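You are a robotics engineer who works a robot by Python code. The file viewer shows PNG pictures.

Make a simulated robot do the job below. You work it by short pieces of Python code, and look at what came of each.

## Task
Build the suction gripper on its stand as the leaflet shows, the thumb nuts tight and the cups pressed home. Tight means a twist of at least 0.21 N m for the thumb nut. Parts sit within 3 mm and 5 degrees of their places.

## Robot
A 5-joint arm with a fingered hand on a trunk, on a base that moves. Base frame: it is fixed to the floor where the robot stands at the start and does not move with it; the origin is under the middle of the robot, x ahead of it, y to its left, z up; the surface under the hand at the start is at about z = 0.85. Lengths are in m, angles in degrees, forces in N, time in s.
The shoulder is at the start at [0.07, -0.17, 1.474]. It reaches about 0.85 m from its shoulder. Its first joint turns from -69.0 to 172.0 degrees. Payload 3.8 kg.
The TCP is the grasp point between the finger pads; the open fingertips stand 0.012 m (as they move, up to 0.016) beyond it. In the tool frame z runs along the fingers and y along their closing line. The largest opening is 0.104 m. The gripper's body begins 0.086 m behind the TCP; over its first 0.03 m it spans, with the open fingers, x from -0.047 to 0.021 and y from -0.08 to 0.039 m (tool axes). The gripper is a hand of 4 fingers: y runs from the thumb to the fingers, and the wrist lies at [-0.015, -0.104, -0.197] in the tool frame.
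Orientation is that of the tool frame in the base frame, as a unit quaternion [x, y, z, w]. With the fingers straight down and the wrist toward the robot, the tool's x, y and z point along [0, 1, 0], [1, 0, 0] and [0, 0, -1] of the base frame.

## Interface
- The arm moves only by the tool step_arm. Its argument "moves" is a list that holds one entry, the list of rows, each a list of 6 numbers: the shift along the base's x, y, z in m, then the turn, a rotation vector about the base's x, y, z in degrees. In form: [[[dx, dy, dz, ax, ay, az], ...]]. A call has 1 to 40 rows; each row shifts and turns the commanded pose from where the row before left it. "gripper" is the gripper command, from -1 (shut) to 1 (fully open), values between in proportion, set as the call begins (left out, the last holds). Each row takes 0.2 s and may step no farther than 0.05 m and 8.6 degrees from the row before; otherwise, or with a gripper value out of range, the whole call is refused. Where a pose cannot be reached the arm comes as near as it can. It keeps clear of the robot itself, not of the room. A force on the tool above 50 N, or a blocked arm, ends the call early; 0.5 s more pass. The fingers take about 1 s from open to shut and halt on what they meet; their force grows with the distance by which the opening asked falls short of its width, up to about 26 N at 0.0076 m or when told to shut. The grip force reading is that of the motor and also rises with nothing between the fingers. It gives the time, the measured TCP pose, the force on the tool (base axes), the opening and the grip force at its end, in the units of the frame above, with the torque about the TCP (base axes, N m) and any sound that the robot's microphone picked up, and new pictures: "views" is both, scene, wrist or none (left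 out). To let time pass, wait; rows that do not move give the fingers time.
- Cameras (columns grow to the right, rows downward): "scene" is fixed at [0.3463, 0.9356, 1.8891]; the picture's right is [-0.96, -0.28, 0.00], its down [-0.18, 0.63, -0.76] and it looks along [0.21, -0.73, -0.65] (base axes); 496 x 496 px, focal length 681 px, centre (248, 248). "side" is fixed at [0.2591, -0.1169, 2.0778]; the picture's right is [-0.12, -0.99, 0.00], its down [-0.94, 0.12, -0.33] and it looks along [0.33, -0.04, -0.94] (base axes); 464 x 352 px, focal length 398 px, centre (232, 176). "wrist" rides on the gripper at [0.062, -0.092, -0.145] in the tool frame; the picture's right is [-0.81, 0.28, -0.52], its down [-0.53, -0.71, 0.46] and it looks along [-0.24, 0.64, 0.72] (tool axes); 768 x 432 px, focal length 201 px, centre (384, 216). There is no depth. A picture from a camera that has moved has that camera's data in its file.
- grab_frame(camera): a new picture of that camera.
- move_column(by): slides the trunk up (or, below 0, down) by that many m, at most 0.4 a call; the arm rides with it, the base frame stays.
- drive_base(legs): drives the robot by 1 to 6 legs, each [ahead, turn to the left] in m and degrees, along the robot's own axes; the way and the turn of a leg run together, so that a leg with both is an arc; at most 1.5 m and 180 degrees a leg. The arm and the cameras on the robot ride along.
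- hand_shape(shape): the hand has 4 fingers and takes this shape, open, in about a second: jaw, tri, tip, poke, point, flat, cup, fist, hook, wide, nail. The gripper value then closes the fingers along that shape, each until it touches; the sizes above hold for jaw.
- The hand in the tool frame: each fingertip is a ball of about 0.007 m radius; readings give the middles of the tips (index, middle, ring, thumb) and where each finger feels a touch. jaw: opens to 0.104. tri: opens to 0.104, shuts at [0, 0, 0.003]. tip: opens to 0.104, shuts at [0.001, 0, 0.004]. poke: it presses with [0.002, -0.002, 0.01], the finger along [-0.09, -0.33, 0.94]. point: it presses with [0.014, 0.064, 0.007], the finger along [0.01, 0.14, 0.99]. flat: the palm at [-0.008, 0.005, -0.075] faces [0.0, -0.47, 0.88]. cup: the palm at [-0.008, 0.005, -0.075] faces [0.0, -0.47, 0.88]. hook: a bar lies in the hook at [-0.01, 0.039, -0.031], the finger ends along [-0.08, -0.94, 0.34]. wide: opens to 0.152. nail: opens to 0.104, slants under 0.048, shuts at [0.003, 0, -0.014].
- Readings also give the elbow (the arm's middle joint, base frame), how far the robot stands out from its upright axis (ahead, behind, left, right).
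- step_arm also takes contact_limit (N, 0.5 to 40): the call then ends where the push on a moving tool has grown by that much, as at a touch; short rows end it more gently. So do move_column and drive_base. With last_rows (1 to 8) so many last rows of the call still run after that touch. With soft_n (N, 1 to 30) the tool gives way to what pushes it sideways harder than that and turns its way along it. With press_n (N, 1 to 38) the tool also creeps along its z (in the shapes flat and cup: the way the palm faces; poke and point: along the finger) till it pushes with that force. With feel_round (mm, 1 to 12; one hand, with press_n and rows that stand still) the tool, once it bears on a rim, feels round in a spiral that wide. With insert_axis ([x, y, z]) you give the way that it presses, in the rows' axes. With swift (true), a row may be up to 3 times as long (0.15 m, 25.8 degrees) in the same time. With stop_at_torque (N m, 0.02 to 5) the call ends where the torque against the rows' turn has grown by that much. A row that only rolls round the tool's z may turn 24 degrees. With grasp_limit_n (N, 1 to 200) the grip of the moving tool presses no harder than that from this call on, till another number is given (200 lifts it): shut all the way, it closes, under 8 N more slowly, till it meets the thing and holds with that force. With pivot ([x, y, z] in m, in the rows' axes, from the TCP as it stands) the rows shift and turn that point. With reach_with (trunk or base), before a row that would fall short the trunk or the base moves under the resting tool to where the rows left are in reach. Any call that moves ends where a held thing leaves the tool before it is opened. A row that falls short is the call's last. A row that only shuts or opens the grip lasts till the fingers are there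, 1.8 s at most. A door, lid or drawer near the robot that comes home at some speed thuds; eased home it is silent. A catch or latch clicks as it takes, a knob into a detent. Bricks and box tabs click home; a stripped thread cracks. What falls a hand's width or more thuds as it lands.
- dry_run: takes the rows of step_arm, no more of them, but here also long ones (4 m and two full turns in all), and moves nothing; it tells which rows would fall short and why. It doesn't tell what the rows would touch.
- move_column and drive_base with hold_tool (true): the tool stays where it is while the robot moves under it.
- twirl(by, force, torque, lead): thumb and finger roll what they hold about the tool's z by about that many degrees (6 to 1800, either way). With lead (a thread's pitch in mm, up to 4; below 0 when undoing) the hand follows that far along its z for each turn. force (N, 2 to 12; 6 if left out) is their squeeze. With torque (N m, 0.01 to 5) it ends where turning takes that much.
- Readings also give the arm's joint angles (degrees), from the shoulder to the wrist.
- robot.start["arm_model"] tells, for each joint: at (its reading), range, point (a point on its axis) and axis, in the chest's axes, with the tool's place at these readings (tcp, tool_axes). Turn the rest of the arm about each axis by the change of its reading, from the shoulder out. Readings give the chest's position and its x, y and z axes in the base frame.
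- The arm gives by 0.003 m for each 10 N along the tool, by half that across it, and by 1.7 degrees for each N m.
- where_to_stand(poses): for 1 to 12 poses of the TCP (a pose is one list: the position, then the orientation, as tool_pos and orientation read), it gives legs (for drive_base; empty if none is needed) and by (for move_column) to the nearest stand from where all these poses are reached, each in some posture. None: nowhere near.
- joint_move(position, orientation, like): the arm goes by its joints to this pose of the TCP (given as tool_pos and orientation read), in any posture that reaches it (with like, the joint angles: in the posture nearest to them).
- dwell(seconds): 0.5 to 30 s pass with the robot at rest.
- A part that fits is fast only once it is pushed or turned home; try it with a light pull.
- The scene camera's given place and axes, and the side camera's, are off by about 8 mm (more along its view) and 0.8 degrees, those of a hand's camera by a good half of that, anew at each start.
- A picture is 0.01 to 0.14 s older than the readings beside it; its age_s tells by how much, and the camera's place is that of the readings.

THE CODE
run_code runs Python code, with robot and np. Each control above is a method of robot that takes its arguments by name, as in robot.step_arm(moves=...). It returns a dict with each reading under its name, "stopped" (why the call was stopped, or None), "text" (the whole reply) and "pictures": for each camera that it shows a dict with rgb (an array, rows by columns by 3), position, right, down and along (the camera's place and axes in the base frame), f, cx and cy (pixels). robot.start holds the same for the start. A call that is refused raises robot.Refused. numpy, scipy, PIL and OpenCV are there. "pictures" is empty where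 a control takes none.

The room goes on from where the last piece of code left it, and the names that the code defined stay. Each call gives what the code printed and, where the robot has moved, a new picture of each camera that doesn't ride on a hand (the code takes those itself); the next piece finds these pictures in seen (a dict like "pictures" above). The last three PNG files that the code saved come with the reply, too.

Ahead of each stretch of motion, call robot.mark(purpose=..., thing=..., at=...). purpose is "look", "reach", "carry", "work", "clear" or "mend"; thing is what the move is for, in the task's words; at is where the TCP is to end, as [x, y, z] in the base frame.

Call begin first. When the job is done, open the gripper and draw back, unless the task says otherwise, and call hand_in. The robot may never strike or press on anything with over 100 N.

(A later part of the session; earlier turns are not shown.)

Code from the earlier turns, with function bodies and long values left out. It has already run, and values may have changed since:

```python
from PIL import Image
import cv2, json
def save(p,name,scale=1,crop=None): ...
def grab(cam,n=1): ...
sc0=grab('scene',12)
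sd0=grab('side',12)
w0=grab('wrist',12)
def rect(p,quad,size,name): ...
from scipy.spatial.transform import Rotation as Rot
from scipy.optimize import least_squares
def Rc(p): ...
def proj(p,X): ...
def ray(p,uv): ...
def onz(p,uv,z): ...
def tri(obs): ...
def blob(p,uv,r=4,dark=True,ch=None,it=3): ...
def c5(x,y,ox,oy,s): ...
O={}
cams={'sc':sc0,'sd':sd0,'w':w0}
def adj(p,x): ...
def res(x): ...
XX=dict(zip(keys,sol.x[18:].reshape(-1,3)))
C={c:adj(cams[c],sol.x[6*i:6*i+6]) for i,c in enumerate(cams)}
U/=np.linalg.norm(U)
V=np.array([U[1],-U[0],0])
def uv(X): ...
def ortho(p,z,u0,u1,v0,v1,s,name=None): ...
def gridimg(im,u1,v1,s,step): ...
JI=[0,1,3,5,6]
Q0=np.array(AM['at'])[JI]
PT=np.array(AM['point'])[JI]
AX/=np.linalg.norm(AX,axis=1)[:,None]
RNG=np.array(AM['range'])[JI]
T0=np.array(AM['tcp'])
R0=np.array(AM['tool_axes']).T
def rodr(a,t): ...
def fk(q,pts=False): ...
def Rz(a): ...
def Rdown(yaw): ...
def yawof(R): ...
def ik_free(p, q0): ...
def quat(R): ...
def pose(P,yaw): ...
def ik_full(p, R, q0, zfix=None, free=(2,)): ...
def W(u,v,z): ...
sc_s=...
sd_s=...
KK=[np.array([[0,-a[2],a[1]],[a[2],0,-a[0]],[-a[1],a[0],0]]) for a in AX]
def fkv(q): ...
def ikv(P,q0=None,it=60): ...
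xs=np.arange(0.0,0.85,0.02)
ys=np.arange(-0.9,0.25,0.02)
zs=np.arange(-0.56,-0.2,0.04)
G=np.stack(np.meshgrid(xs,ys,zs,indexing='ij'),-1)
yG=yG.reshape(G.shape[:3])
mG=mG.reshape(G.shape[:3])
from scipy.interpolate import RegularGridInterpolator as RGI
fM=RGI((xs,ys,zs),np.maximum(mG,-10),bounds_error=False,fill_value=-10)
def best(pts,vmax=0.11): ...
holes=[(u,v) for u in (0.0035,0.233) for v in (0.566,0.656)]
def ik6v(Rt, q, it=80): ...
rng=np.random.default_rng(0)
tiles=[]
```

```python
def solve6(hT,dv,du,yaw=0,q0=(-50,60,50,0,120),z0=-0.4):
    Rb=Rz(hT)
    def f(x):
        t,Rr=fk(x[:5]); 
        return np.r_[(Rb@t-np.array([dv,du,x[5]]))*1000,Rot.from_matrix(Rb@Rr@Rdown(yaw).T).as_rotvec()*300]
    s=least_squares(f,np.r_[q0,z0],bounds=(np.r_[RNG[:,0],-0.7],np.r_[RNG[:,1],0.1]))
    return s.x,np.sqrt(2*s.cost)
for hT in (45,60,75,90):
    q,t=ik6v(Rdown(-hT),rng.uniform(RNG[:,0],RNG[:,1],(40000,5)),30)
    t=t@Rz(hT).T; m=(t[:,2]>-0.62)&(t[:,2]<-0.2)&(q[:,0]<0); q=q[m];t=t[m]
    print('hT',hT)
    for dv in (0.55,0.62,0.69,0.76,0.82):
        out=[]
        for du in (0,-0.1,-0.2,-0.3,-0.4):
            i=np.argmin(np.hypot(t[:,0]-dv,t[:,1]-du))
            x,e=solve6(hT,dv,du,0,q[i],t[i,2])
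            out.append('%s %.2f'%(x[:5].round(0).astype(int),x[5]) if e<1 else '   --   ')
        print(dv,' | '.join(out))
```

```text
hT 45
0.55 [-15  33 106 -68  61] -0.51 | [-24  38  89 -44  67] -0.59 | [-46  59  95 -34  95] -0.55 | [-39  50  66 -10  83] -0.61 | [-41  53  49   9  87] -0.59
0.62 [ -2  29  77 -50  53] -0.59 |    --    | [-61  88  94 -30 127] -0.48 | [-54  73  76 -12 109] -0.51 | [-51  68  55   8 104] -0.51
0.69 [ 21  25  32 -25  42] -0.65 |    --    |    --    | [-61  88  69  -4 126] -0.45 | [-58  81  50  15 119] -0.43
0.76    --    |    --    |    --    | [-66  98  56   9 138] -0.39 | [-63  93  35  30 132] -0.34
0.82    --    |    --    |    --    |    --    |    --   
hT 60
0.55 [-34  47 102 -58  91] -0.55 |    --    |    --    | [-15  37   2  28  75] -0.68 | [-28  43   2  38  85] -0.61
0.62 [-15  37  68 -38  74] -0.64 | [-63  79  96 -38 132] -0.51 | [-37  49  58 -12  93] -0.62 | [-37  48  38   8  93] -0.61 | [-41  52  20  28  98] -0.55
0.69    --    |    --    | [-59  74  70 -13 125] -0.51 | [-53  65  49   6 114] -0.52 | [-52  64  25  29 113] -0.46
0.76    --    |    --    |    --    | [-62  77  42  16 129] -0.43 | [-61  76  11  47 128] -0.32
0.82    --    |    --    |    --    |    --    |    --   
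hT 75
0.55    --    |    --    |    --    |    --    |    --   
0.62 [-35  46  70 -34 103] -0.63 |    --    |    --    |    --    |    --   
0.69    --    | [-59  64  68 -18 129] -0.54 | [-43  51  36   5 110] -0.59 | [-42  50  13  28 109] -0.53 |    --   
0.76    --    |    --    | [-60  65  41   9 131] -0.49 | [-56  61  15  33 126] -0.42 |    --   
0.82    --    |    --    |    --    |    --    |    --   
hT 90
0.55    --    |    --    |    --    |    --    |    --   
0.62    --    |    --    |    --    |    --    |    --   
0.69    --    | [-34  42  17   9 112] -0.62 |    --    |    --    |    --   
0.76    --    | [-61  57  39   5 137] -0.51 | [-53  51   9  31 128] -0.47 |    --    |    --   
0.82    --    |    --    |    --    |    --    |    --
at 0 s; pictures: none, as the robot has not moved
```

```python
def show_path(qa,qb,hT,n=9):
    for s in np.linspace(0,1,n):
        q=qa+(qb-qa)*s; t,R,P=fk(q,True); t=Rz(hT)@t; R=Rz(hT)@R; el=Rz(hT)@P[2]
        print('  %.2f dv %.3f du %.3f zc %.3f  yaw %.0f tilt along bar %.0f across %.0f  elbow'%(s,*t,yawof(R),np.degrees(np.arcsin(R[2,0])),np.degrees(np.arcsin(R[2,1]))),el.round(2))
for hT,vb,ub in ((45,0.0,0.0),(40,0.06,0.05),(45,0.07,0.03)):
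    print('hT',hT,vb,ub)
    sols={}
    for nm,u,v,yw,z,q0 in (('RB',-0.312,0.7185,4.3,0.877,(-55,80,60,0,120)),('RA',-0.262,0.785,0,0.877,(-55,80,60,0,120)),('KN',-0.311,0.658,-0.3,0.88,(-55,80,60,0,120)),('KF',-0.313,0.837,0,0.88,(-55,80,60,0,120)),('N',0.118,0.566,0,0.945,(10,25,100,-90,50)),('F',0.118,0.656,0,0.945,(10,25,100,-90,50))):
        x,e=solve6(hT,v-vb,u-ub,yw,q0); sols[nm]=x; print(nm,x[:5].round(0),'chest %.3f err %.1f'%(z-x[5],e))
    show_path(sols['RB'][:5],sols['N'][:5],hT)
```

```text
hT 45 0.0 0.0
RB [-60.  90.  61.   6. 124.] chest 1.304 err 0.0
RA [-66. 103.  56.   8. 142.] chest 1.252 err 9.8
KN [-58.  81.  71.  -7. 118.] chest 1.361 err 0.0
KF [-66. 105.  30.  34. 144.] chest 1.142 err 15.7
N [  19.   25.  123. -115.   43.] chest 1.230 err 3.2
F [ 17.  26.  95. -86.  43.] chest 1.343 err 0.0
  0.00 dv 0.719 du -0.312 zc -0.427  yaw 4 tilt along bar 0 across -0  elbow [ 0.42 -0.3  -0.03]
  0.12 dv 0.718 du -0.295 zc -0.443  yaw 1 tilt along bar -1 across 8  elbow [ 0.39 -0.32 -0.05]
  0.25 dv 0.713 du -0.260 zc -0.457  yaw -2 tilt along bar -3 across 13  elbow [ 0.37 -0.33 -0.09]
  0.38 dv 0.705 du -0.209 zc -0.462  yaw -6 tilt along bar -3 across 15  elbow [ 0.35 -0.32 -0.14]
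  0.50 dv 0.692 du -0.145 zc -0.456  yaw -9 tilt along bar -4 across 15  elbow [ 0.35 -0.3  -0.18]
  0.62 dv 0.674 du -0.074 zc -0.434  yaw -10 tilt along bar -3 across 13  elbow [ 0.34 -0.26 -0.22]
  0.75 dv 0.647 du -0.002 zc -0.396  yaw -10 tilt along bar -3 across 9  elbow [ 0.35 -0.21 -0.26]
  0.88 dv 0.612 du 0.063 zc -0.345  yaw -6 tilt along bar -2 across 4  elbow [ 0.35 -0.15 -0.28]
  1.00 dv 0.567 du 0.116 zc -0.285  yaw 0 tilt along bar 0 across -0  elbow [ 0.36 -0.08 -0.28]
hT 40 0.06 0.05
RB [-56.  84.  65.   4. 113.] chest 1.332 err 0.0
RA [-64. 100.  65.   2. 135.] chest 1.283 err 0.0
KN [-52.  72.  72.  -6. 105.] chest 1.391 err 0.0
KF [-66. 103.  43.  24. 138.] chest 1.205 err 0.0
N [   8.   23.  135. -115.   42.] chest 1.252 err 11.0
F [ 10.  24. 112. -94.  42.] chest 1.323 err 0.0
  0.00 dv 0.659 du -0.362 zc -0.455  yaw 4 tilt along bar 0 across -0  elbow [ 0.37 -0.35 -0.05]
  0.12 dv 0.652 du -0.329 zc -0.477  yaw 1 tilt along bar -2 across 6  elbow [ 0.34 -0.36 -0.08]
  0.25 dv 0.646 du -0.282 zc -0.490  yaw -2 tilt along bar -3 across 9  elbow [ 0.32 -0.36 -0.11]
  0.38 dv 0.637 du -0.223 zc -0.491  yaw -4 tilt along bar -3 across 11  elbow [ 0.3  -0.35 -0.16]
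  0.50 dv 0.625 du -0.158 zc -0.477  yaw -6 tilt along bar -3 across 10  elbow [ 0.29 -0.33 -0.2 ]
  0.62 dv 0.608 du -0.092 zc -0.449  yaw -7 tilt along bar -3 across 9  elbow [ 0.29 -0.29 -0.24]
  0.75 dv 0.583 du -0.031 zc -0.408  yaw -7 tilt along bar -2 across 6  elbow [ 0.29 -0.25 -0.27]
  0.88 dv 0.551 du 0.022 zc -0.359  yaw -4 tilt along bar -1 across 3  elbow [ 0.3  -0.2  -0.29]
  1.00 dv 0.509 du 0.062 zc -0.307  yaw 1 tilt along bar 1 across -1  elbow [ 0.3  -0.14 -0.31]
hT 45 0.07 0.03
RB [-54.  75.  64.   2. 108.] chest 1.368 err 0.0
RA [-63.  93.  66.  -2. 132.] chest 1.312 err 0.0
KN [-47.  62.  66.  -5.  97.] chest 1.435 err 0.0
KF [-65.  96.  47.  18. 135.] chest 1.247 err 0.0
N [   5.   26.  137. -115.   49.] chest 1.262 err 9.3
F [  5.  27. 112. -91.  49.] chest 1.350 err 0.0
  0.00 dv 0.649 du -0.342 zc -0.491  yaw 4 tilt along bar -0 across -0  elbow [ 0.36 -0.34 -0.08]
  0.12 dv 0.643 du -0.293 zc -0.513  yaw 2 tilt along bar -1 across 4  elbow [ 0.34 -0.34 -0.11]
  0.25 dv 0.637 du -0.234 zc -0.522  yaw -0 tilt along bar -2 across 7  elbow [ 0.33 -0.34 -0.14]
  0.38 dv 0.628 du -0.170 zc -0.517  yaw -2 tilt along bar -2 across 8  elbow [ 0.32 -0.32 -0.17]
  0.50 dv 0.616 du -0.104 zc -0.496  yaw -4 tilt along bar -2 across 8  elbow [ 0.31 -0.3  -0.21]
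  0.62 dv 0.597 du -0.042 zc -0.462  yaw -5 tilt along bar -2 across 7  elbow [ 0.31 -0.27 -0.24]
  0.75 dv 0.572 du 0.011 zc -0.418  yaw -4 tilt along bar -2 across 5  elbow [ 0.3  -0.23 -0.27]
  0.88 dv 0.539 du 0.054 zc -0.368  yaw -3 tilt along bar -0 across 2  elbow [ 0.31 -0.19 -0.29]
  1.00 dv 0.499 du 0.083 zc -0.317  yaw 1 tilt along bar 1 across -1  elbow [ 0.31 -0.14 -0.3 ]
at 0 s; pictures: none, as the robot has not moved
```

```python
for d in (0.02,0.04,0.06,0.1,0.2):
    n=int(d/0.02); print(d,robot.dry_run(moves=[[[0,0,-0.02,0,0,0]]*n])['text'])
for a in (5,10,20):
    print('yaw',a,robot.dry_run(moves=[[[0,0,0,0,0,-a/4]]*4])['text'])
BAR={'RB':(-0.312,0.7185,4.3,0.877),'RA':(-0.262,0.785,0,0.877),'KN':(-0.311,0.658,-0.3,0.88),'KF':(-0.313,0.837,0,0.88),'N':(0.118,0.566,0,0.945),'F':(0.118,0.656,0,0.945)}
def standsol(hT,ub,vb,names):
    o={}
    for nm in names:
        u,v,yw,z=BAR[nm]; x,e=solve6(hT,v-vb,u-ub,yw,(-55,80,60,0,120) if len(nm)==2 else (0,25,100,-80,50))
        o[nm]=(x,e,z-x[5])
    return o
res_=[]
for hT in (30,35,40,45,50,55):
    for vb in (0,0.03,0.06,0.09):
        for ub in (0,0.03,0.06,0.09,0.12,0.15,0.18):
            o=standsol(hT,ub,vb,BAR)
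            mg={k:(min((x[:5]-RNG[:,0]).min(),(RNG[:,1]-x[:5]).min(),(1.487-0.11-h)*300+10 if len(k)==2 else (1.487-h-0.06)*300+10) if e<0.5 else -e) for k,(x,e,h) in o.items()}
            res_.append((min(mg[k] for k in ('RB','RA','N','F')),min(mg[k] for k in ('KN','KF','N','F')),hT,ub,vb,*[o[k][2] for k in BAR]))
res_=np.array(res_)
print(res_[np.argsort(-res_[:,0])[:12]].round(3)); print(res_[np.argsort(-res_[:,1])[:8]].round(3))
```

```text
0.02 would fall short: row 1 (row 1: the arm can't take that pose from this posture; short by 0.018 m and 0.0 degrees; no clear posture reaches the last pose from here; it does with the base -0.1 m ahead and 0.0 to the left and the trunk moved by -0.15; with reach_with the robot looks for a place from which the rows are in reach)
fingertips at the last pose, as now bent (base frame): [[0.576, -0.508, 1.13], [0.577, -0.525, 1.129], [0.577, -0.542, 1.133], [0.459, -0.514, 1.131]]
0.04 would fall short: row 1, 2 (row 1: the arm can't take that pose from this posture; short by 0.018 m and 0.0 degrees; no clear posture reaches the last pose from here; it does with the tool turned by [-15.0, 0.0, 0.0] degrees about the base axes; with reach_with the robot looks for a place from which the rows are in reach)
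fingertips at the last pose, as now bent (base frame): [[0.576, -0.508, 1.11], [0.577, -0.525, 1.109], [0.577, -0.542, 1.113], [0.459, -0.514, 1.111]]
0.06 would fall short: row 1, 2, 3 (row 1: the arm can't take that pose from this posture; short by 0.018 m and 0.0 degrees; no clear posture reaches the last pose from here; with reach_with the robot looks for a place from which the rows are in reach)
fingertips at the last pose, as now bent (base frame): [[0.576, -0.508, 1.09], [0.577, -0.525, 1.089], [0.577, -0.542, 1.093], [0.459, -0.514, 1.091]]
0.1 would fall short: row 1, 2, 3, 4, 5 (row 1: the arm can't take that pose from this posture; short by 0.018 m and 0.0 degrees; the last pose is in reach with the trunk moved by -0.1 m; with reach_with the robot looks for a place from which the rows are in reach)
fingertips at the last pose, as now bent (base frame): [[0.576, -0.508, 1.05], [0.577, -0.525, 1.049], [0.577, -0.542, 1.053], [0.459, -0.514, 1.051]]
0.2 would fall short: row 1, 2, 3, 4, 5, 6, 7, 8, 9, 10 (row 1: the arm can't take that pose from this posture; short by 0.018 m and 0.0 degrees; the last pose is in reach with the trunk moved by -0.2 m; with reach_with the robot looks for a place from which the rows are in reach)
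fingertips at the last pose, as now bent (base frame): [[0.576, -0.508, 0.95], [0.577, -0.525, 0.949], [0.577, -0.542, 0.953], [0.459, -0.514, 0.951]]
yaw 5 every row is in reach
fingertips at the last pose, as now bent (base frame): [[0.576, -0.514, 1.15], [0.576, -0.531, 1.149], [0.574, -0.547, 1.153], [0.459, -0.509, 1.151]]
yaw 10 every row is in reach
fingertips at the last pose, as now bent (base frame): [[0.576, -0.519, 1.15], [0.574, -0.536, 1.149], [0.571, -0.552, 1.153], [0.46, -0.504, 1.151]]
yaw 20 would fall short: row 1, 2, 3, 4 (row 1: the arm can't take that pose from this posture; short by 0.001 m and 4.0 degrees; no clear posture reaches the last pose from here; it does with the tool turned by [-10.0, -28.0, 0.0] degrees about the base axes; with reach_with the robot looks for a place from which the rows are in reach)
fingertips at the last pose, as now bent (base frame): [[0.574, -0.529, 1.15], [0.569, -0.545, 1.149], [0.564, -0.561, 1.153], [0.462, -0.494, 1.151]]
[[  6.381 -11.62   45.      0.09    0.09    1.375   1.321   1.449   1.235   1.333   1.439]
 [  4.814   2.484  30.      0.15    0.09    1.286   1.243   1.351   1.108   1.307   1.415]
 [  4.134  -0.47   40.      0.12    0.09    1.343   1.295   1.412   1.192   1.343   1.447]
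 [  3.717 -14.047  50.      0.03    0.06    1.382   1.321   1.457   1.244   1.319   1.427]
 [  3.71    2.741  35.      0.12    0.09    1.321   1.275   1.385   1.178   1.285   1.4  ]
 [  3.374  -3.213  45.      0.06    0.06    1.353   1.299   1.421   1.21    1.316   1.423]
 [  3.305 -14.827  30.      0.15    0.06    1.252   1.208   1.324   1.042   1.347   1.446]
 [  3.18    0.899  40.      0.09    0.06    1.323   1.273   1.388   1.164   1.319   1.424]
 [  3.152   0.044  35.      0.12    0.06    1.29    1.244   1.356   1.061   1.329   1.431]
 [  1.995  -2.729  40.      0.09    0.09    1.353   1.302   1.419   1.223   1.271   1.392]
 [  1.313  -3.228  50.      0.03    0.03    1.349   1.291   1.419   1.187   1.36    1.455]
 [  1.311  -9.41   40.      0.09    0.03    1.29    1.24    1.359   1.077   1.358   1.452]]
[[ 3.71   2.741 35.     0.12   0.09   1.321  1.275  1.385  1.178  1.285  1.4  ]
 [ 4.814  2.484 30.     0.15   0.09   1.286  1.243  1.351  1.108  1.307  1.415]
 [ 3.18   0.899 40.     0.09   0.06   1.323  1.273  1.388  1.164  1.319  1.424]
 [ 3.152  0.044 35.     0.12   0.06   1.29   1.244  1.356  1.061  1.329  1.431]
 [-0.406 -0.406 35.     0.15   0.09   1.308  1.264  1.376  1.128  1.359  1.462]
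 [ 4.134 -0.47  40.     0.12   0.09   1.343  1.295  1.412  1.192  1.343  1.447]
 [-2.293 -2.293 30.     0.12   0.06   1.267  1.223  1.331  1.041  1.241  1.353]
 [ 1.995 -2.729 40.     0.09   0.09   1.353  1.302  1.419  1.223  1.271  1.392]]
at 0 s; pictures: scene, side
```

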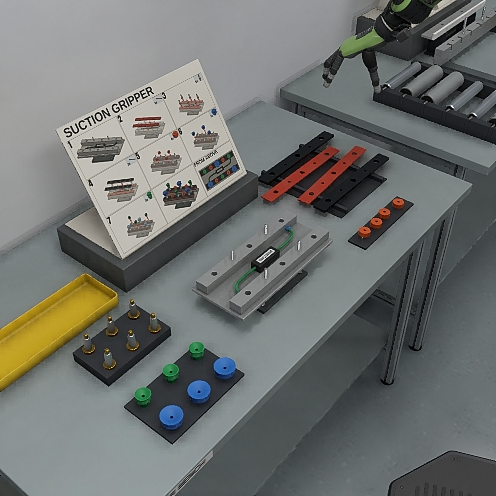

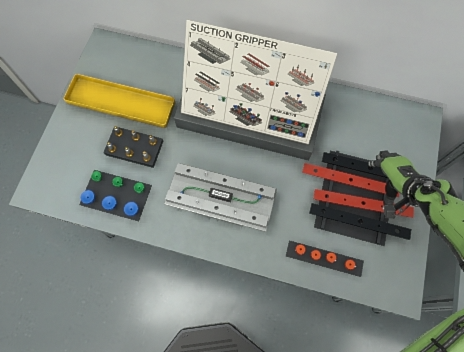

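```python
for nm,a,b in (('TL',(55,129.5),(186.5,20)),('TR',(198,58.5),(337,53.5)),('BR',(246.5,173.5),(308.7,144)),('BL',(122,259),(181.3,112.5))):
    print(nm,uv(tri([(C['sc'],a),(C['sd'],b)])))
for hT,ub,vb in ((45,0.056,0.083),(45,0.067,0.1),(47,0.06,0.085),(43,0.06,0.092)):
    o=standsol(hT,ub,vb,BAR); print(hT,ub,vb)
    for k,(x,e,h) in o.items(): print('  ',k,x[:5].round(0),'%.3f %.1f'%(h,e))
```

```text
TL [0.3177 0.9917 1.193 ]
TR [-0.0991  0.9899  1.1957]
BR [-0.1022  0.844   0.9329]
BL [0.317  0.843  0.9338]
45 0.056 0.083
   RB [-52.  71.  59.   6. 104.] 1.378 0.0
   RA [-61.  88.  64.   0. 126.] 1.320 0.0
   KN [-45.  58.  59.   0.  93.] 1.449 0.0
   KF [-63.  93.  45.  20. 132.] 1.250 0.0
   N [  -1.   28.  141. -115.   52.] 1.267 0.3
   F [ -3.  29. 110. -83.  53.] 1.391 0.0
45 0.067 0.1
   RB [-50.  68.  57.   8. 100.] 1.393 0.0
   RA [-59.  84.  65.  -0. 122.] 1.334 0.0
   KN [-42.  54.  55.   4.  89.] 1.469 0.0
   KF [-62.  90.  46.  19. 128.] 1.267 0.0
   N [  -4.   29.  144. -115.   54.] 1.270 0.8
   F [ -6.  30. 114. -83.  55.] 1.393 0.0
47 0.06 0.085
   RB [-51.  68.  55.   9. 102.] 1.388 0.0
   RA [-60.  84.  62.   2. 124.] 1.329 0.0
   KN [-43.  55.  53.   4.  91.] 1.464 0.0
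   KF [-63.  90.  42.  22. 130.] 1.255 0.0
   N [  -9.   31.  138. -106.   58.] 1.304 0.0
   F [ -6.  30. 108. -78.  57.] 1.417 0.0
43 0.06 0.092
   RB [-52.  72.  62.   5. 104.] 1.376 0.0
   RA [-61.  89.  67.  -1. 126.] 1.320 0.0
   KN [-46.  59.  62.  -1.  93.] 1.446 0.0
   KF [-63.  94.  48.  18. 131.] 1.254 0.0
   N [  -0.   26.  142. -115.   49.] 1.265 7.1
   F [ -1.  27. 115. -89.  50.] 1.364 0.0
at 0 s; pictures: none, as the robot has not moved
```

```python
res_=[]
for hT in (42,44,46,48,50):
    for vb in (0.04,0.05,0.06,0.07,0.08,0.09):
        for ub in (0.04,0.05,0.06,0.07,0.08,0.09):
            o=standsol(hT,ub,vb,['RB','RA','N','F'])
            if max(e for x,e,h in o.values())>0.5: continue
            m=min((o['RA'][0][0]+66)*2,144-o['N'][0][2],o['N'][0][3]+115,(1.487-o['F'][2])*150)
            res_.append((m,hT,ub,vb,o['RA'][0][0],o['N'][0][2],o['N'][0][3],*[o[k][2] for k in o]))
res_=np.array(res_);print(res_[np.argsort(-res_[:,0])[:12]].round(3))
```

```text
[[   8.971   48.       0.05     0.07   -61.277  133.689 -102.593    1.379    1.32     1.319    1.427]
 [   8.876   46.       0.06     0.07   -61.562  134.234 -103.007    1.368    1.312    1.314    1.423]
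 [   8.388   44.       0.07     0.07   -61.806  134.656 -103.308    1.356    1.303    1.31     1.419]
 [   8.296   48.       0.06     0.08   -60.019  135.341 -101.449    1.387    1.329    1.324    1.432]
 [   8.293   50.       0.04     0.07   -60.951  133.023 -102.074    1.391    1.329    1.324    1.432]
 [   8.269   46.       0.07     0.08   -60.388  135.731 -101.547    1.376    1.319    1.321    1.429]
 [   8.012   44.       0.08     0.08   -60.709  135.988 -101.508    1.364    1.31     1.318    1.426]
 [   7.98    42.       0.08     0.07   -62.01   134.955 -103.486    1.345    1.293    1.307    1.416]
 [   7.913   42.       0.09     0.07   -61.69   132.751  -97.694    1.341    1.291    1.33     1.434]
 [   7.888   42.       0.09     0.08   -60.983  136.112 -101.324    1.352    1.3      1.316    1.424]
 [   7.756   50.       0.05     0.08   -59.6    134.822 -101.222    1.399    1.337    1.328    1.435]
 [   7.608   44.       0.08     0.07   -61.462  132.625  -97.865    1.353    1.3      1.332    1.436]]
at 0 s; pictures: none, as the robot has not moved
```

```python
TH=np.degrees(np.arctan2(U[0],U[1]))   # table turn
LOG=[]; PICS={}
cur=dict(robot.start)
def upd(r,tag=''):
    global cur
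    cur=r; LOG.append({k:v for k,v in r.items() if k!='pictures'})
    P=np.array(r['tool_pos']);R=Rot.from_quat(r['orientation']).as_matrix()
    print(tag,'t=%.1f'%r['t'],'uvz',uv(P),'yawT %.2f tilt %.2f %.2f'%(yawof(R)+TH,np.degrees(np.arcsin(R[2,0])),np.degrees(np.arcsin(R[2,1]))),'F',r['ft_force'],'w',r['gripper_width'],'ff',r['finger_force'],'q',np.array(r['joint angles'])[JI],'chest %.4f'%r['chest position'][2],'STOP:'+str(r['stopped']) if r['stopped'] else '')
    return r
def tool(r=None):
    r=r or cur; return np.array(r['tool_pos']),Rot.from_quat(r['orientation']).as_matrix()
def chest(r=None):
    r=r or cur; return np.array(r['chest position']),np.array(r['chest axes']).T
def snap(name,n=6,fixed=False):
    p=grab('wrist',n); p['tool']=tool(); p['reading']=LOG[-1] if LOG else robot.start; PICS[name]=p
    if fixed: p['sc']=grab('scene',n); p['sd']=grab('side',n)
    return p
w0['tool']=tool(); w0['reading']=robot.start; w0['sc']=sc0; w0['sd']=sd0; PICS['w0']=w0
robot.mark(purpose='reach',thing='first red sealing strip',at=list(map(float,W(-0.312,0.7185,0.877))))
r=upd(robot.drive_base(legs=[[0.0867,25.2]])); print(r['text'])
p=snap('w1',8,True); save(p,'a.png',2)
print(uv(chest()[0]),r['robot x, y, heading'][2]+TH)
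```

```text
t=2.1 uvz [0.0917 0.7997 1.1532] yawT 47.98 tilt 0.00 0.00 F [0.0, 0.4, 0.9] w 0.1034 ff 0.1 q [-52.9 119.   81.3   8.7 119. ] chest 1.4735 
t: 2.1
tool_pos: [0.7727, -0.2256, 1.1532]
orientation: [0.536, 0.844, 0.0, 0.0]
ft_force: [0.0, 0.4, 0.9]
ft_torque: [-0.02, 0.0, 0.03]
gripper_width: 0.1034
finger_force: 0.1
shape: jaw
fingertips: [[0.0062, 0.0582, 0.0028], [-0.0105, 0.0591, 0.0038], [-0.0284, 0.0598, -0.0002], [-0.0002, -0.0596, 0.0018]]
joint angles: [-52.9, 119.0, 0.0, 81.3, 0.0, 8.7, 119.0]
elbow: [0.4802, -0.3089, 1.5498]
trunk travel left (down, up): [-0.927, 0.013]
robot x, y, heading: [0.0814, 0.0169, 25.1]
stands out: [0.595, 0.272, 0.309, 0.581]
chest position: [0.086, 0.0197, 1.4735]
chest axes: [[0.905, 0.4254, -0.001], [-0.4254, 0.905, -0.0001], [0.0008, 0.0005, 1.0]]
[0.0515 0.0716 1.4735] 47.91368173103834
at 2 s; pictures: scene, side, a.png
```

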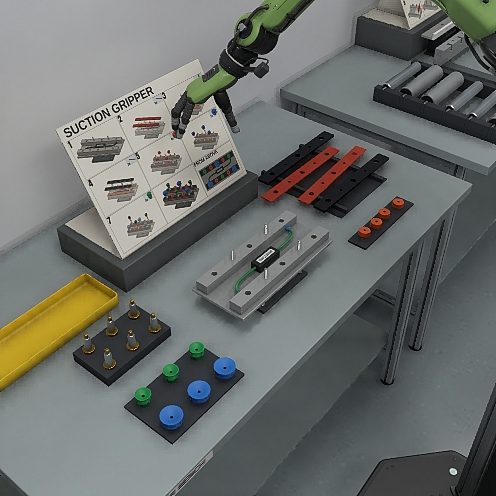

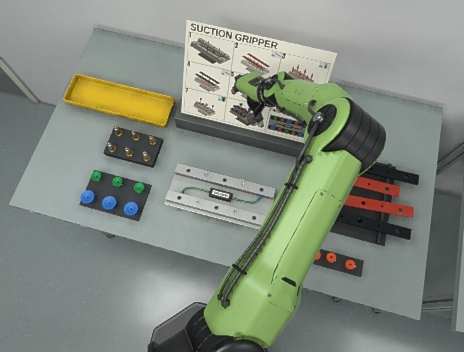

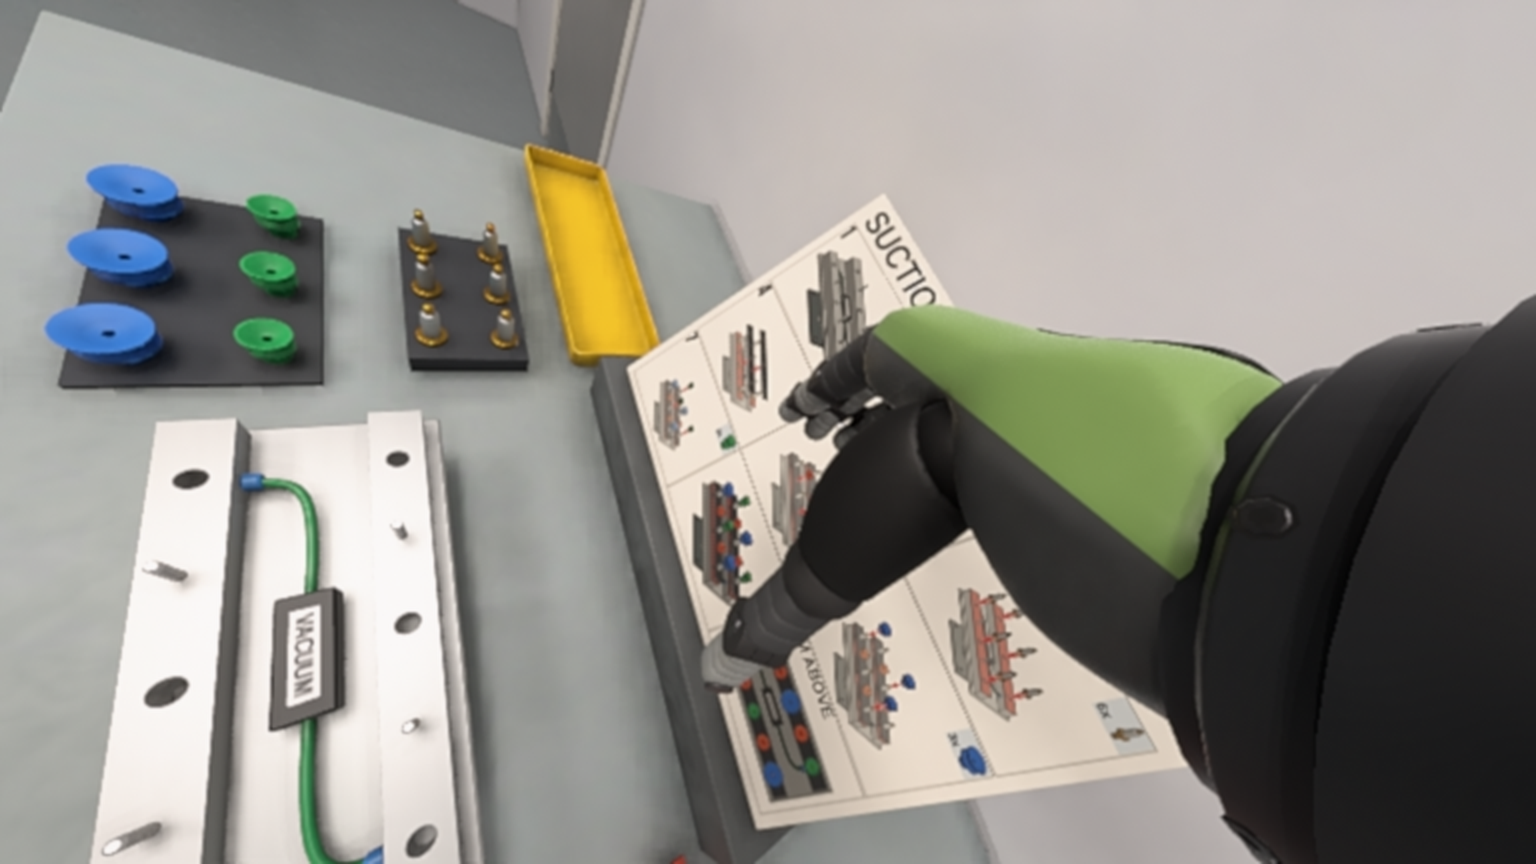

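```python
def qnow(): return np.array(cur['joint angles'])[JI]
def fkw(q,h=None):
    c,A=chest(); 
    A=Rot.from_matrix(A).as_matrix(); c=c.copy()
    if h is not None: c[2]=h
    t,R=fk(q); return c+A@t,A@R
print('fk err',fkw(qnow())[0]-tool()[0],np.degrees(Rot.from_matrix(fkw(qnow())[1]@tool()[1].T).as_rotvec()))
def RT(yawT): return Rdown(yawT-TH)
def plan6(P,R,q0):
    def f(x):
        t,Rr=fkw(x[:5],x[5]); return np.r_[(t-P)*1000,Rot.from_matrix(Rr@R.T).as_rotvec()*300]
    s=least_squares(f,np.r_[np.clip(q0,RNG[:,0]+1e-3,RNG[:,1]-1e-3),1.37],bounds=(np.r_[RNG[:,0],0.6],np.r_[RNG[:,1],1.8]))
    return s.x[:5],s.x[5],np.sqrt(2*s.cost)
def rows_from(poses,start=None):
    P,R=start or tool(); rows=[]
    for P2,R2 in poses:
        rows.append([*map(float,P2-P),*map(float,np.degrees(Rot.from_matrix(R2@R.T).as_rotvec()))]); P,R=P2,R2
    return rows
def ease(n): 
    s=np.linspace(0,1,n+1)[1:]; return 0.5*s+0.5*(s*s*(3-2*s))
def qpath(qa,qb,n): return [fkw(qa+(qb-qa)*s) for s in ease(n)]
qRB,hRB,e=plan6(W(-0.3122,0.7185,0.877),RT(4.3),[-52,71,59,6,104]); print(qRB,hRB,e)
ps=qpath(qnow(),qRB,14)
for P,R in ps: print(uv(P),round(yawof(R)+TH,1),R[2].round(2))
rows=rows_from(ps); print(np.abs(np.array(rows)).max(0))
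print(robot.dry_run(moves=[rows])['text'])
save(PICS['w1'],'a.png',6,(400,270,600,420))
```

```text
fk err [ 0.0007  0.     -0.0001] [-0.0049 -0.0578  0.013 ]
[-51.4963  69.4301  54.8313   8.8326 104.6332] 1.3804439760018816 2.5305440518129955e-13
[0.0766 0.8068 1.1491] 46.2 [ 0.    0.01 -1.  ]
[0.0558 0.814  1.1432] 43.8 [ 0.    0.02 -1.  ]
[0.03   0.821  1.1354] 40.9 [ 0.01  0.04 -1.  ]
[-0.0002  0.8265  1.1253] 37.6 [ 0.01  0.05 -1.  ]
[-0.0342  0.8295  1.1131] 34.0 [ 0.01  0.06 -1.  ]
[-0.0708  0.8291  1.0987] 30.1 [ 0.02  0.06 -1.  ]
[-0.1088  0.8246  1.0824] 26.2 [ 0.02  0.06 -1.  ]
[-0.147   0.8159  1.0647] 22.3 [ 0.02  0.06 -1.  ]
[-0.1839  0.8033  1.0463] 18.4 [ 0.02  0.05 -1.  ]
[-0.2183  0.7873  1.0279] 14.8 [ 0.02  0.04 -1.  ]
[-0.2491  0.7693  1.0102] 11.5 [ 0.01  0.03 -1.  ]
[-0.2753  0.7506  0.9942] 8.6 [ 0.01  0.02 -1.  ]
[-0.2965  0.7331  0.9806] 6.1 [ 0.    0.01 -1.  ]
[-0.3122  0.7185  0.9701] 4.3 [ 0.  0. -1.]
[0.0286 0.0336 0.0184 0.405  0.7286 3.9457]
every row is in reach
fingertips at the last pose, as now bent (base frame): [[0.597, -0.58, 0.967], [0.592, -0.596, 0.966], [0.587, -0.613, 0.97], [0.484, -0.549, 0.968]]
at 2 s; pictures: scene, side, a.png
```

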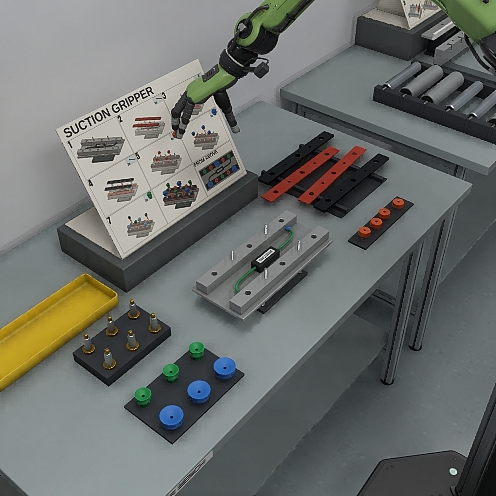

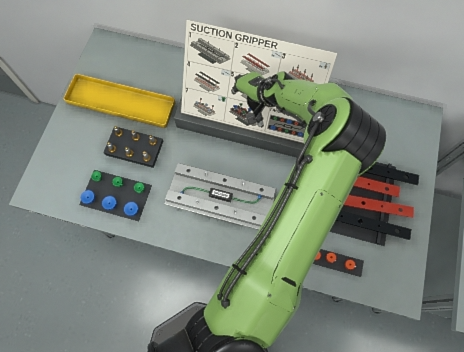

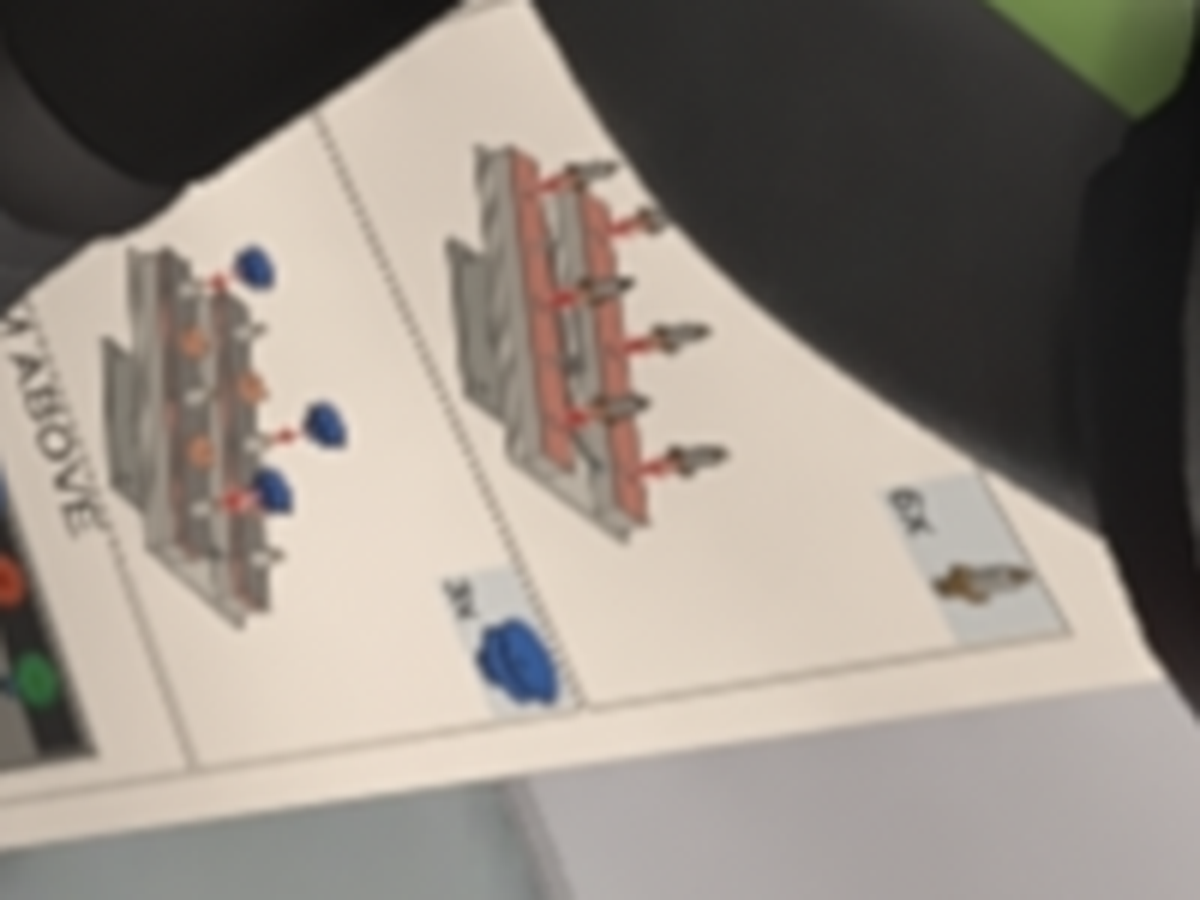

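```python
def gv(w): return float(np.clip(2*w/0.104-1,-1,1))
r=upd(robot.step_arm(moves=[rows],gripper=gv(0.048)))
print(r['fingertips']); print('fk err',fkw(qnow())[0]-tool()[0],np.degrees(Rot.from_matrix(fkw(qnow())[1]@tool()[1].T).as_rotvec()))
p=snap('w2',8,True); save(p,'a.png',2)
```

```text
t=5.5 uvz [-0.3133  0.718   0.9719] yawT 4.58 tilt 0.32 -0.05 F [0.4, 0.0, 0.1] w 0.0479 ff 0.0 q [-51.8  69.8  54.7   9.4 104.9] chest 1.4732 
[[0.0063, 0.0313, 0.0039], [-0.0111, 0.0313, 0.0038], [-0.0265, 0.0318, 0.0003], [-0.0005, -0.0313, 0.0032]]
fk err [-0.0002  0.0007 -0.0004] [-0.1021  0.138   0.0667]
at 5 s; pictures: scene, side, a.png
```

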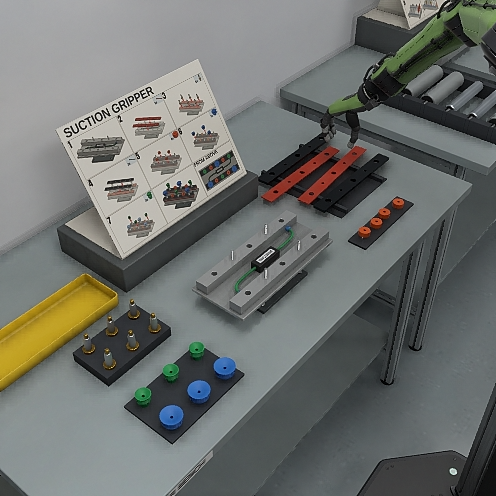

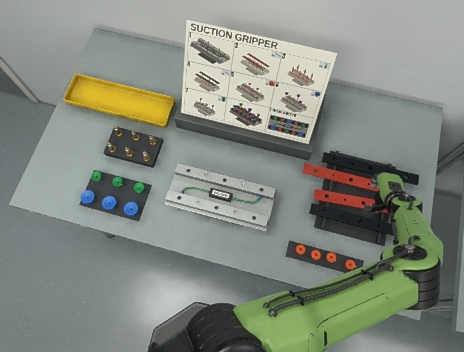

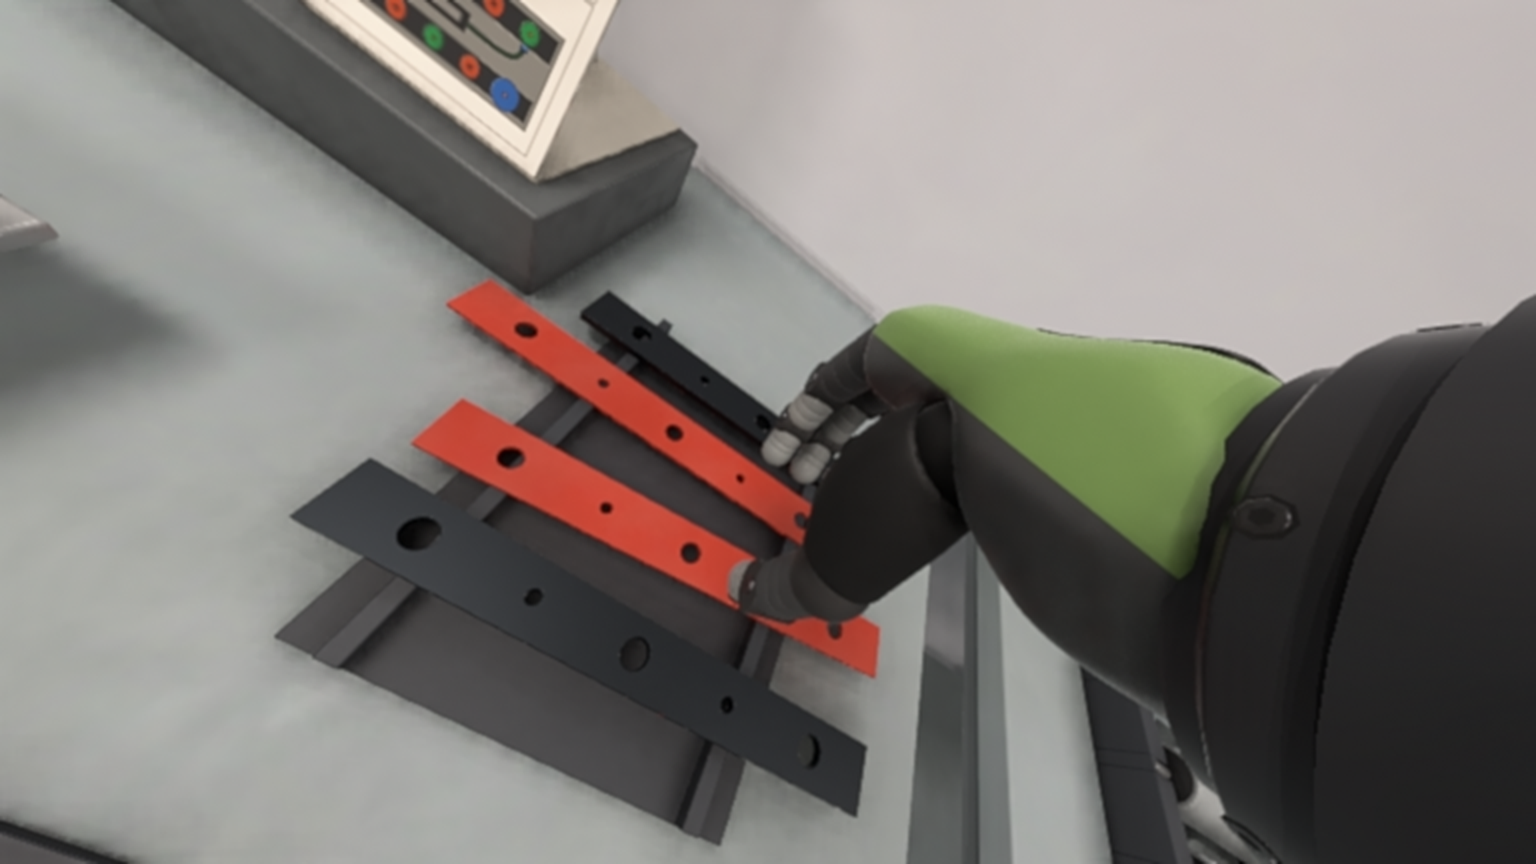

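```python
from scipy.ndimage import map_coordinates
for k,p in PICS.items():
    P,R=p['tool']; print(k,R.T@(p['position']-P),(R.T@Rc(p)).T.ravel())
print(cur['orientation'],cur['tool_pos'])
def samp(p,X,ch=None):
    q=proj(p,X.reshape(-1,3))-0.5
    im=p['f32']; g=im.mean(2) if ch is None else (im@np.array(ch,float))
    return map_coordinates(g,[q[:,1],q[:,0]],order=3,mode='nearest').reshape(X.shape[:-1])
def circ(p,X,r,ch=None,sign=1,span=None,angs=None,it=3,E=None,fixr=False):
    # circle on the plane through X; sign=+1: brighter outside
    E=np.array([V,U]) if E is None else E
    X=np.array(X,float); a=np.radians(np.arange(0,360,7.5) if angs is None else angs)
    D=np.cos(a)[:,None]*E[0]+np.sin(a)[:,None]*E[1]
    for k in range(it):
        sp=(span or 0.6*r)*(1 if k==0 else 0.6)
        rs=np.linspace(r-sp,r+sp,61)
        g=samp(p,X+D[:,None,:]*rs[None,:,None],ch)
        dg=np.gradient(g,axis=1); dg=np.abs(dg) if sign==0 else dg*sign
        wv=np.clip(dg-0.5*dg.max(1,keepdims=True),0,None)+1e-9
        re=(wv*rs).sum(1)/wv.sum(1); pts=np.c_[np.cos(a),np.sin(a)]*re[:,None]
        f=lambda x:(np.hypot(*(pts-x[:2]).T)-(r if fixr else x[2]))*1000
        s=least_squares(f,[0,0,r],loss='soft_l1',f_scale=0.2)
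        X=X+s.x[0]*E[0]+s.x[1]*E[1]; r=r if fixr else s.x[2]
    return X,r,np.median(np.abs(s.fun))
def meas(p,px,z,r,**k):
    X,rr,e=circ(p,onz(p,px,z),r,**k); return proj(p,X)[0],rr,e
OB={}
def addobs(pic,name,px,z,r,**k):
    p=PICS[pic] if pic in PICS else cams[pic]
    q,rr,e=meas(p,px,z,r,**k); OB[(pic,name)]=q; print(pic,name,q.round(1),(q-px).round(1),'r %.2f e %.2f'%(rr*1000,e))
RED=[1,0,0]
for k in ('F0','F1','F2','N0','N1','N2'):
    addobs('w0',k,O['w'][k],0.941,0.0058); addobs('sc',k,O['sc'][k],0.941,0.0058); addobs('sd',k,O['sd'][k],0.941,0.0058)
for k,v in {'N0':(190,478),'N1':(166,691),'F0':(397,459),'F1':(407,623),'F2':(421,839)}.items(): addobs('w1',k,np.array(v)/2,0.941,0.0058)
for k,v in {'RA0':(525,330),'RAa':(603,383),'RA1':(674,432),'RAb':(740,478),'RB0':(510,458),'RBa':(606,508),'RB1':(690,552),'RB2':(835,630)}.items(): addobs('w2',k,np.array(v)/2,0.879,0.0036 if k[-1] in 'ab' else 0.0062,ch=RED)
for c,pic in (('w','w0'),('sc','sc'),('sd','sd')):
    for k,v in O[c].items():
        if k[0]=='R': addobs(pic,k,v,0.879,0.0036 if k[-1] in 'ab' else 0.0062,ch=RED)
        if k[0]=='n': OB[(pic,k)]=v
```

```text
w0 [ 0.0635 -0.0926 -0.1442] [-0.8097  0.2753 -0.5182 -0.5339 -0.7123  0.4556 -0.2438  0.6457  0.7237]
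w1 [ 0.0638 -0.0923 -0.1445] [-0.8088  0.2773 -0.5185 -0.5351 -0.7129  0.4534 -0.2438  0.6442  0.725 ]
w2 [ 0.0646 -0.0903 -0.1438] [-0.8093  0.2769 -0.518  -0.534  -0.7143  0.4525 -0.2446  0.6428  0.7259]
[0.81, 0.586, 0.002, -0.002] [0.5404, -0.5672, 0.9719]
w0 F0 [113.6  67. ] [ 0.1 -0.1] r 5.63 e 0.27
sc F0 [214.3 273.8] [-0.1  0. ] r 5.93 e 0.26
sd F0 [188.5 170.6] [0.  0.1] r 5.43 e 0.14
w0 F1 [156.8 119.1] [ 0.1 -0. ] r 5.70 e 0.13
sc F1 [249.3 246. ] [-0.1 -0. ] r 6.07 e 0.18
sd F1 [224.8 180.2] [0. 0.] r 5.71 e 0.21
w0 F2 [200.7 172.3] [ 0.1 -0. ] r 5.74 e 0.12
sc F2 [281.4 220.7] [0. 0.] r 5.71 e 0.21
sd F2 [261.6 189.8] [-0.   0.1] r 5.69 e 0.17
w0 N0 [14.  63.5] [ 0.1 -0.1] r 5.74 e 0.29
sc N0 [248. 293.] [-0. -0.] r 5.96 e 0.10
sd N0 [179.3 197.9] [0.1 0.1] r 5.75 e 0.23
w0 N1 [ 66.1 127.7] [ 0.  -0.1] r 5.85 e 0.16
sc N1 [282.4 263.6] [-0.1  0. ] r 5.82 e 0.18
sd N1 [216.4 207.9] [0.  0.2] r 5.98 e 0.18
w0 N2 [119.4 193.3] [ 0.1 -0. ] r 5.99 e 0.12
sc N2 [313.8 236.8] [-0.  0.] r 6.08 e 0.17
sd N2 [254.1 218. ] [0. 0.] r 5.80 e 0.07
w1 N0 [ 95.5 239.6] [0.5 0.6] r 6.06 e 0.11
w1 N1 [ 83.4 346. ] [0.4 0.5] r 6.31 e 0.08
w1 F0 [199.  229.6] [0.5 0.1] r 5.95 e 0.06
w1 F1 [204.2 311.6] [0.7 0.1] r 6.23 e 0.07
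w1 F2 [210.9 420.4] [0.4 0.9] r 6.35 e 0.13
w2 RA0 [263.1 165.1] [0.6 0.1] r 5.97 e 0.12
w2 RAa [301.8 191.7] [0.3 0.2] r 3.11 e 0.02
w2 RA1 [337.3 216.5] [0.3 0.5] r 5.84 e 0.08
w2 RAb [370.1 239.2] [0.1 0.2] r 2.74 e 0.02
w2 RB0 [255.5 229. ] [0.5 0. ] r 6.11 e 0.13
w2 RBa [303.1 254. ] [0.1 0. ] r 3.06 e 0.03
w2 RB1 [345.3 276.5] [0.3 0.5] r 6.08 e 0.04
w2 RB2 [417.5 315.7] [0.  0.7] r 5.09 e 0.37
w0 RA0 [314.  221.8] [0. 0.] r 5.46 e 0.05
w0 RAa [330.3 241.2] [ 0. -0.] r 3.17 e 0.02
w0 RA1 [346.4 260.6] [-0. -0.] r 5.11 e 0.02
w0 RAb [362.8 280. ] [ 0. -0.] r 3.01 e 0.01
w0 RB0 [300.3 259. ] [0.1 0. ] r 5.43 e 0.06
w0 RBa [320.1 279.3] [ 0. -0.] r 2.82 e 0.01
w0 RB1 [339.9 299.6] [ 0. -0.] r 5.59 e 0.04
sc RA0 [275.9 191.9] [-0.  0.] r 5.72 e 0.22
sc RAa [289.3 181.8] [ 0.  -0.1] r 3.38 e 0.05
sc RA1 [302.2 172.4] [ 0.1 -0. ] r 5.93 e 0.39
sc RAb [314.6 163.2] [-0.   0.1] r 3.69 e 0.08
sc RA2 [326.8 154.2] [-0.   0.1] r 6.45 e 0.15
sc RB0 [311.5 193.7] [-0.  -0.1] r 6.60 e 0.23
sc RBa [322.9 183.2] [-0.   0.1] r 3.09 e 0.08
sc RB1 [333.8 173. ] [-0.  0.] r 5.89 e 0.20
sc RBb [344.4 163.2] [0.1 0.1] r 3.67 e 0.17
sc RB2 [354.3 153.7] [-0.1  0. ] r 6.75 e 0.22
sd RA0 [315.7 170.7] [0.1 0. ] r 5.91 e 0.07
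sd RAa [333.1 175.1] [0.1 0.1] r 3.26 e 0.03
sd RA1 [350.9 179.7] [0. 0.] r 5.85 e 0.10
sd RAb [368.9 184.1] [-0.   0.1] r 3.23 e 0.02
sd RB0 [327.  196.2] [ 0.2 -0. ] r 6.03 e 0.15
sd RBa [345.1 199.8] [ 0. -0.] r 3.18 e 0.02
sd RB1 [363.4 203.1] [-0. -0.] r 5.83 e 0.10
at 5 s; pictures: none, as the robot has not moved
```

```python
g=robot.grab_frame(camera='wrist'); print(g['text'],g['taken']); print(g['pictures']['wrist']['position'],PICS['w2']['position'])
r=upd(robot.dwell(seconds=0.5)); g=robot.grab_frame(camera='wrist')['pictures']['wrist']
P,R=tool(); print(P,r['orientation'],g['position'],R.T@(g['position']-P),(R.T@Rc(g)).T.ravel())
```

```text
taken 
[ 0.4747 -0.4784  1.1161] [ 0.4747 -0.4784  1.1161]
 t=6.0 uvz [-0.3131  0.718   0.972 ] yawT 4.58 tilt 0.13 -0.19 F [-0.4, 0.0, 0.7] w 0.0479 ff 0.0 q [-51.9  69.9  54.7   9.4 105. ] chest 1.4732 
[ 0.5404 -0.567   0.972 ] [0.81, 0.586, 0.0, -0.002] [ 0.4747 -0.4782  1.1162] [ 0.0641 -0.0907 -0.1438] [-0.8107  0.2763 -0.5162 -0.533  -0.7132  0.4553 -0.2423  0.6442  0.7254]
at 6 s; pictures: scene, side
```

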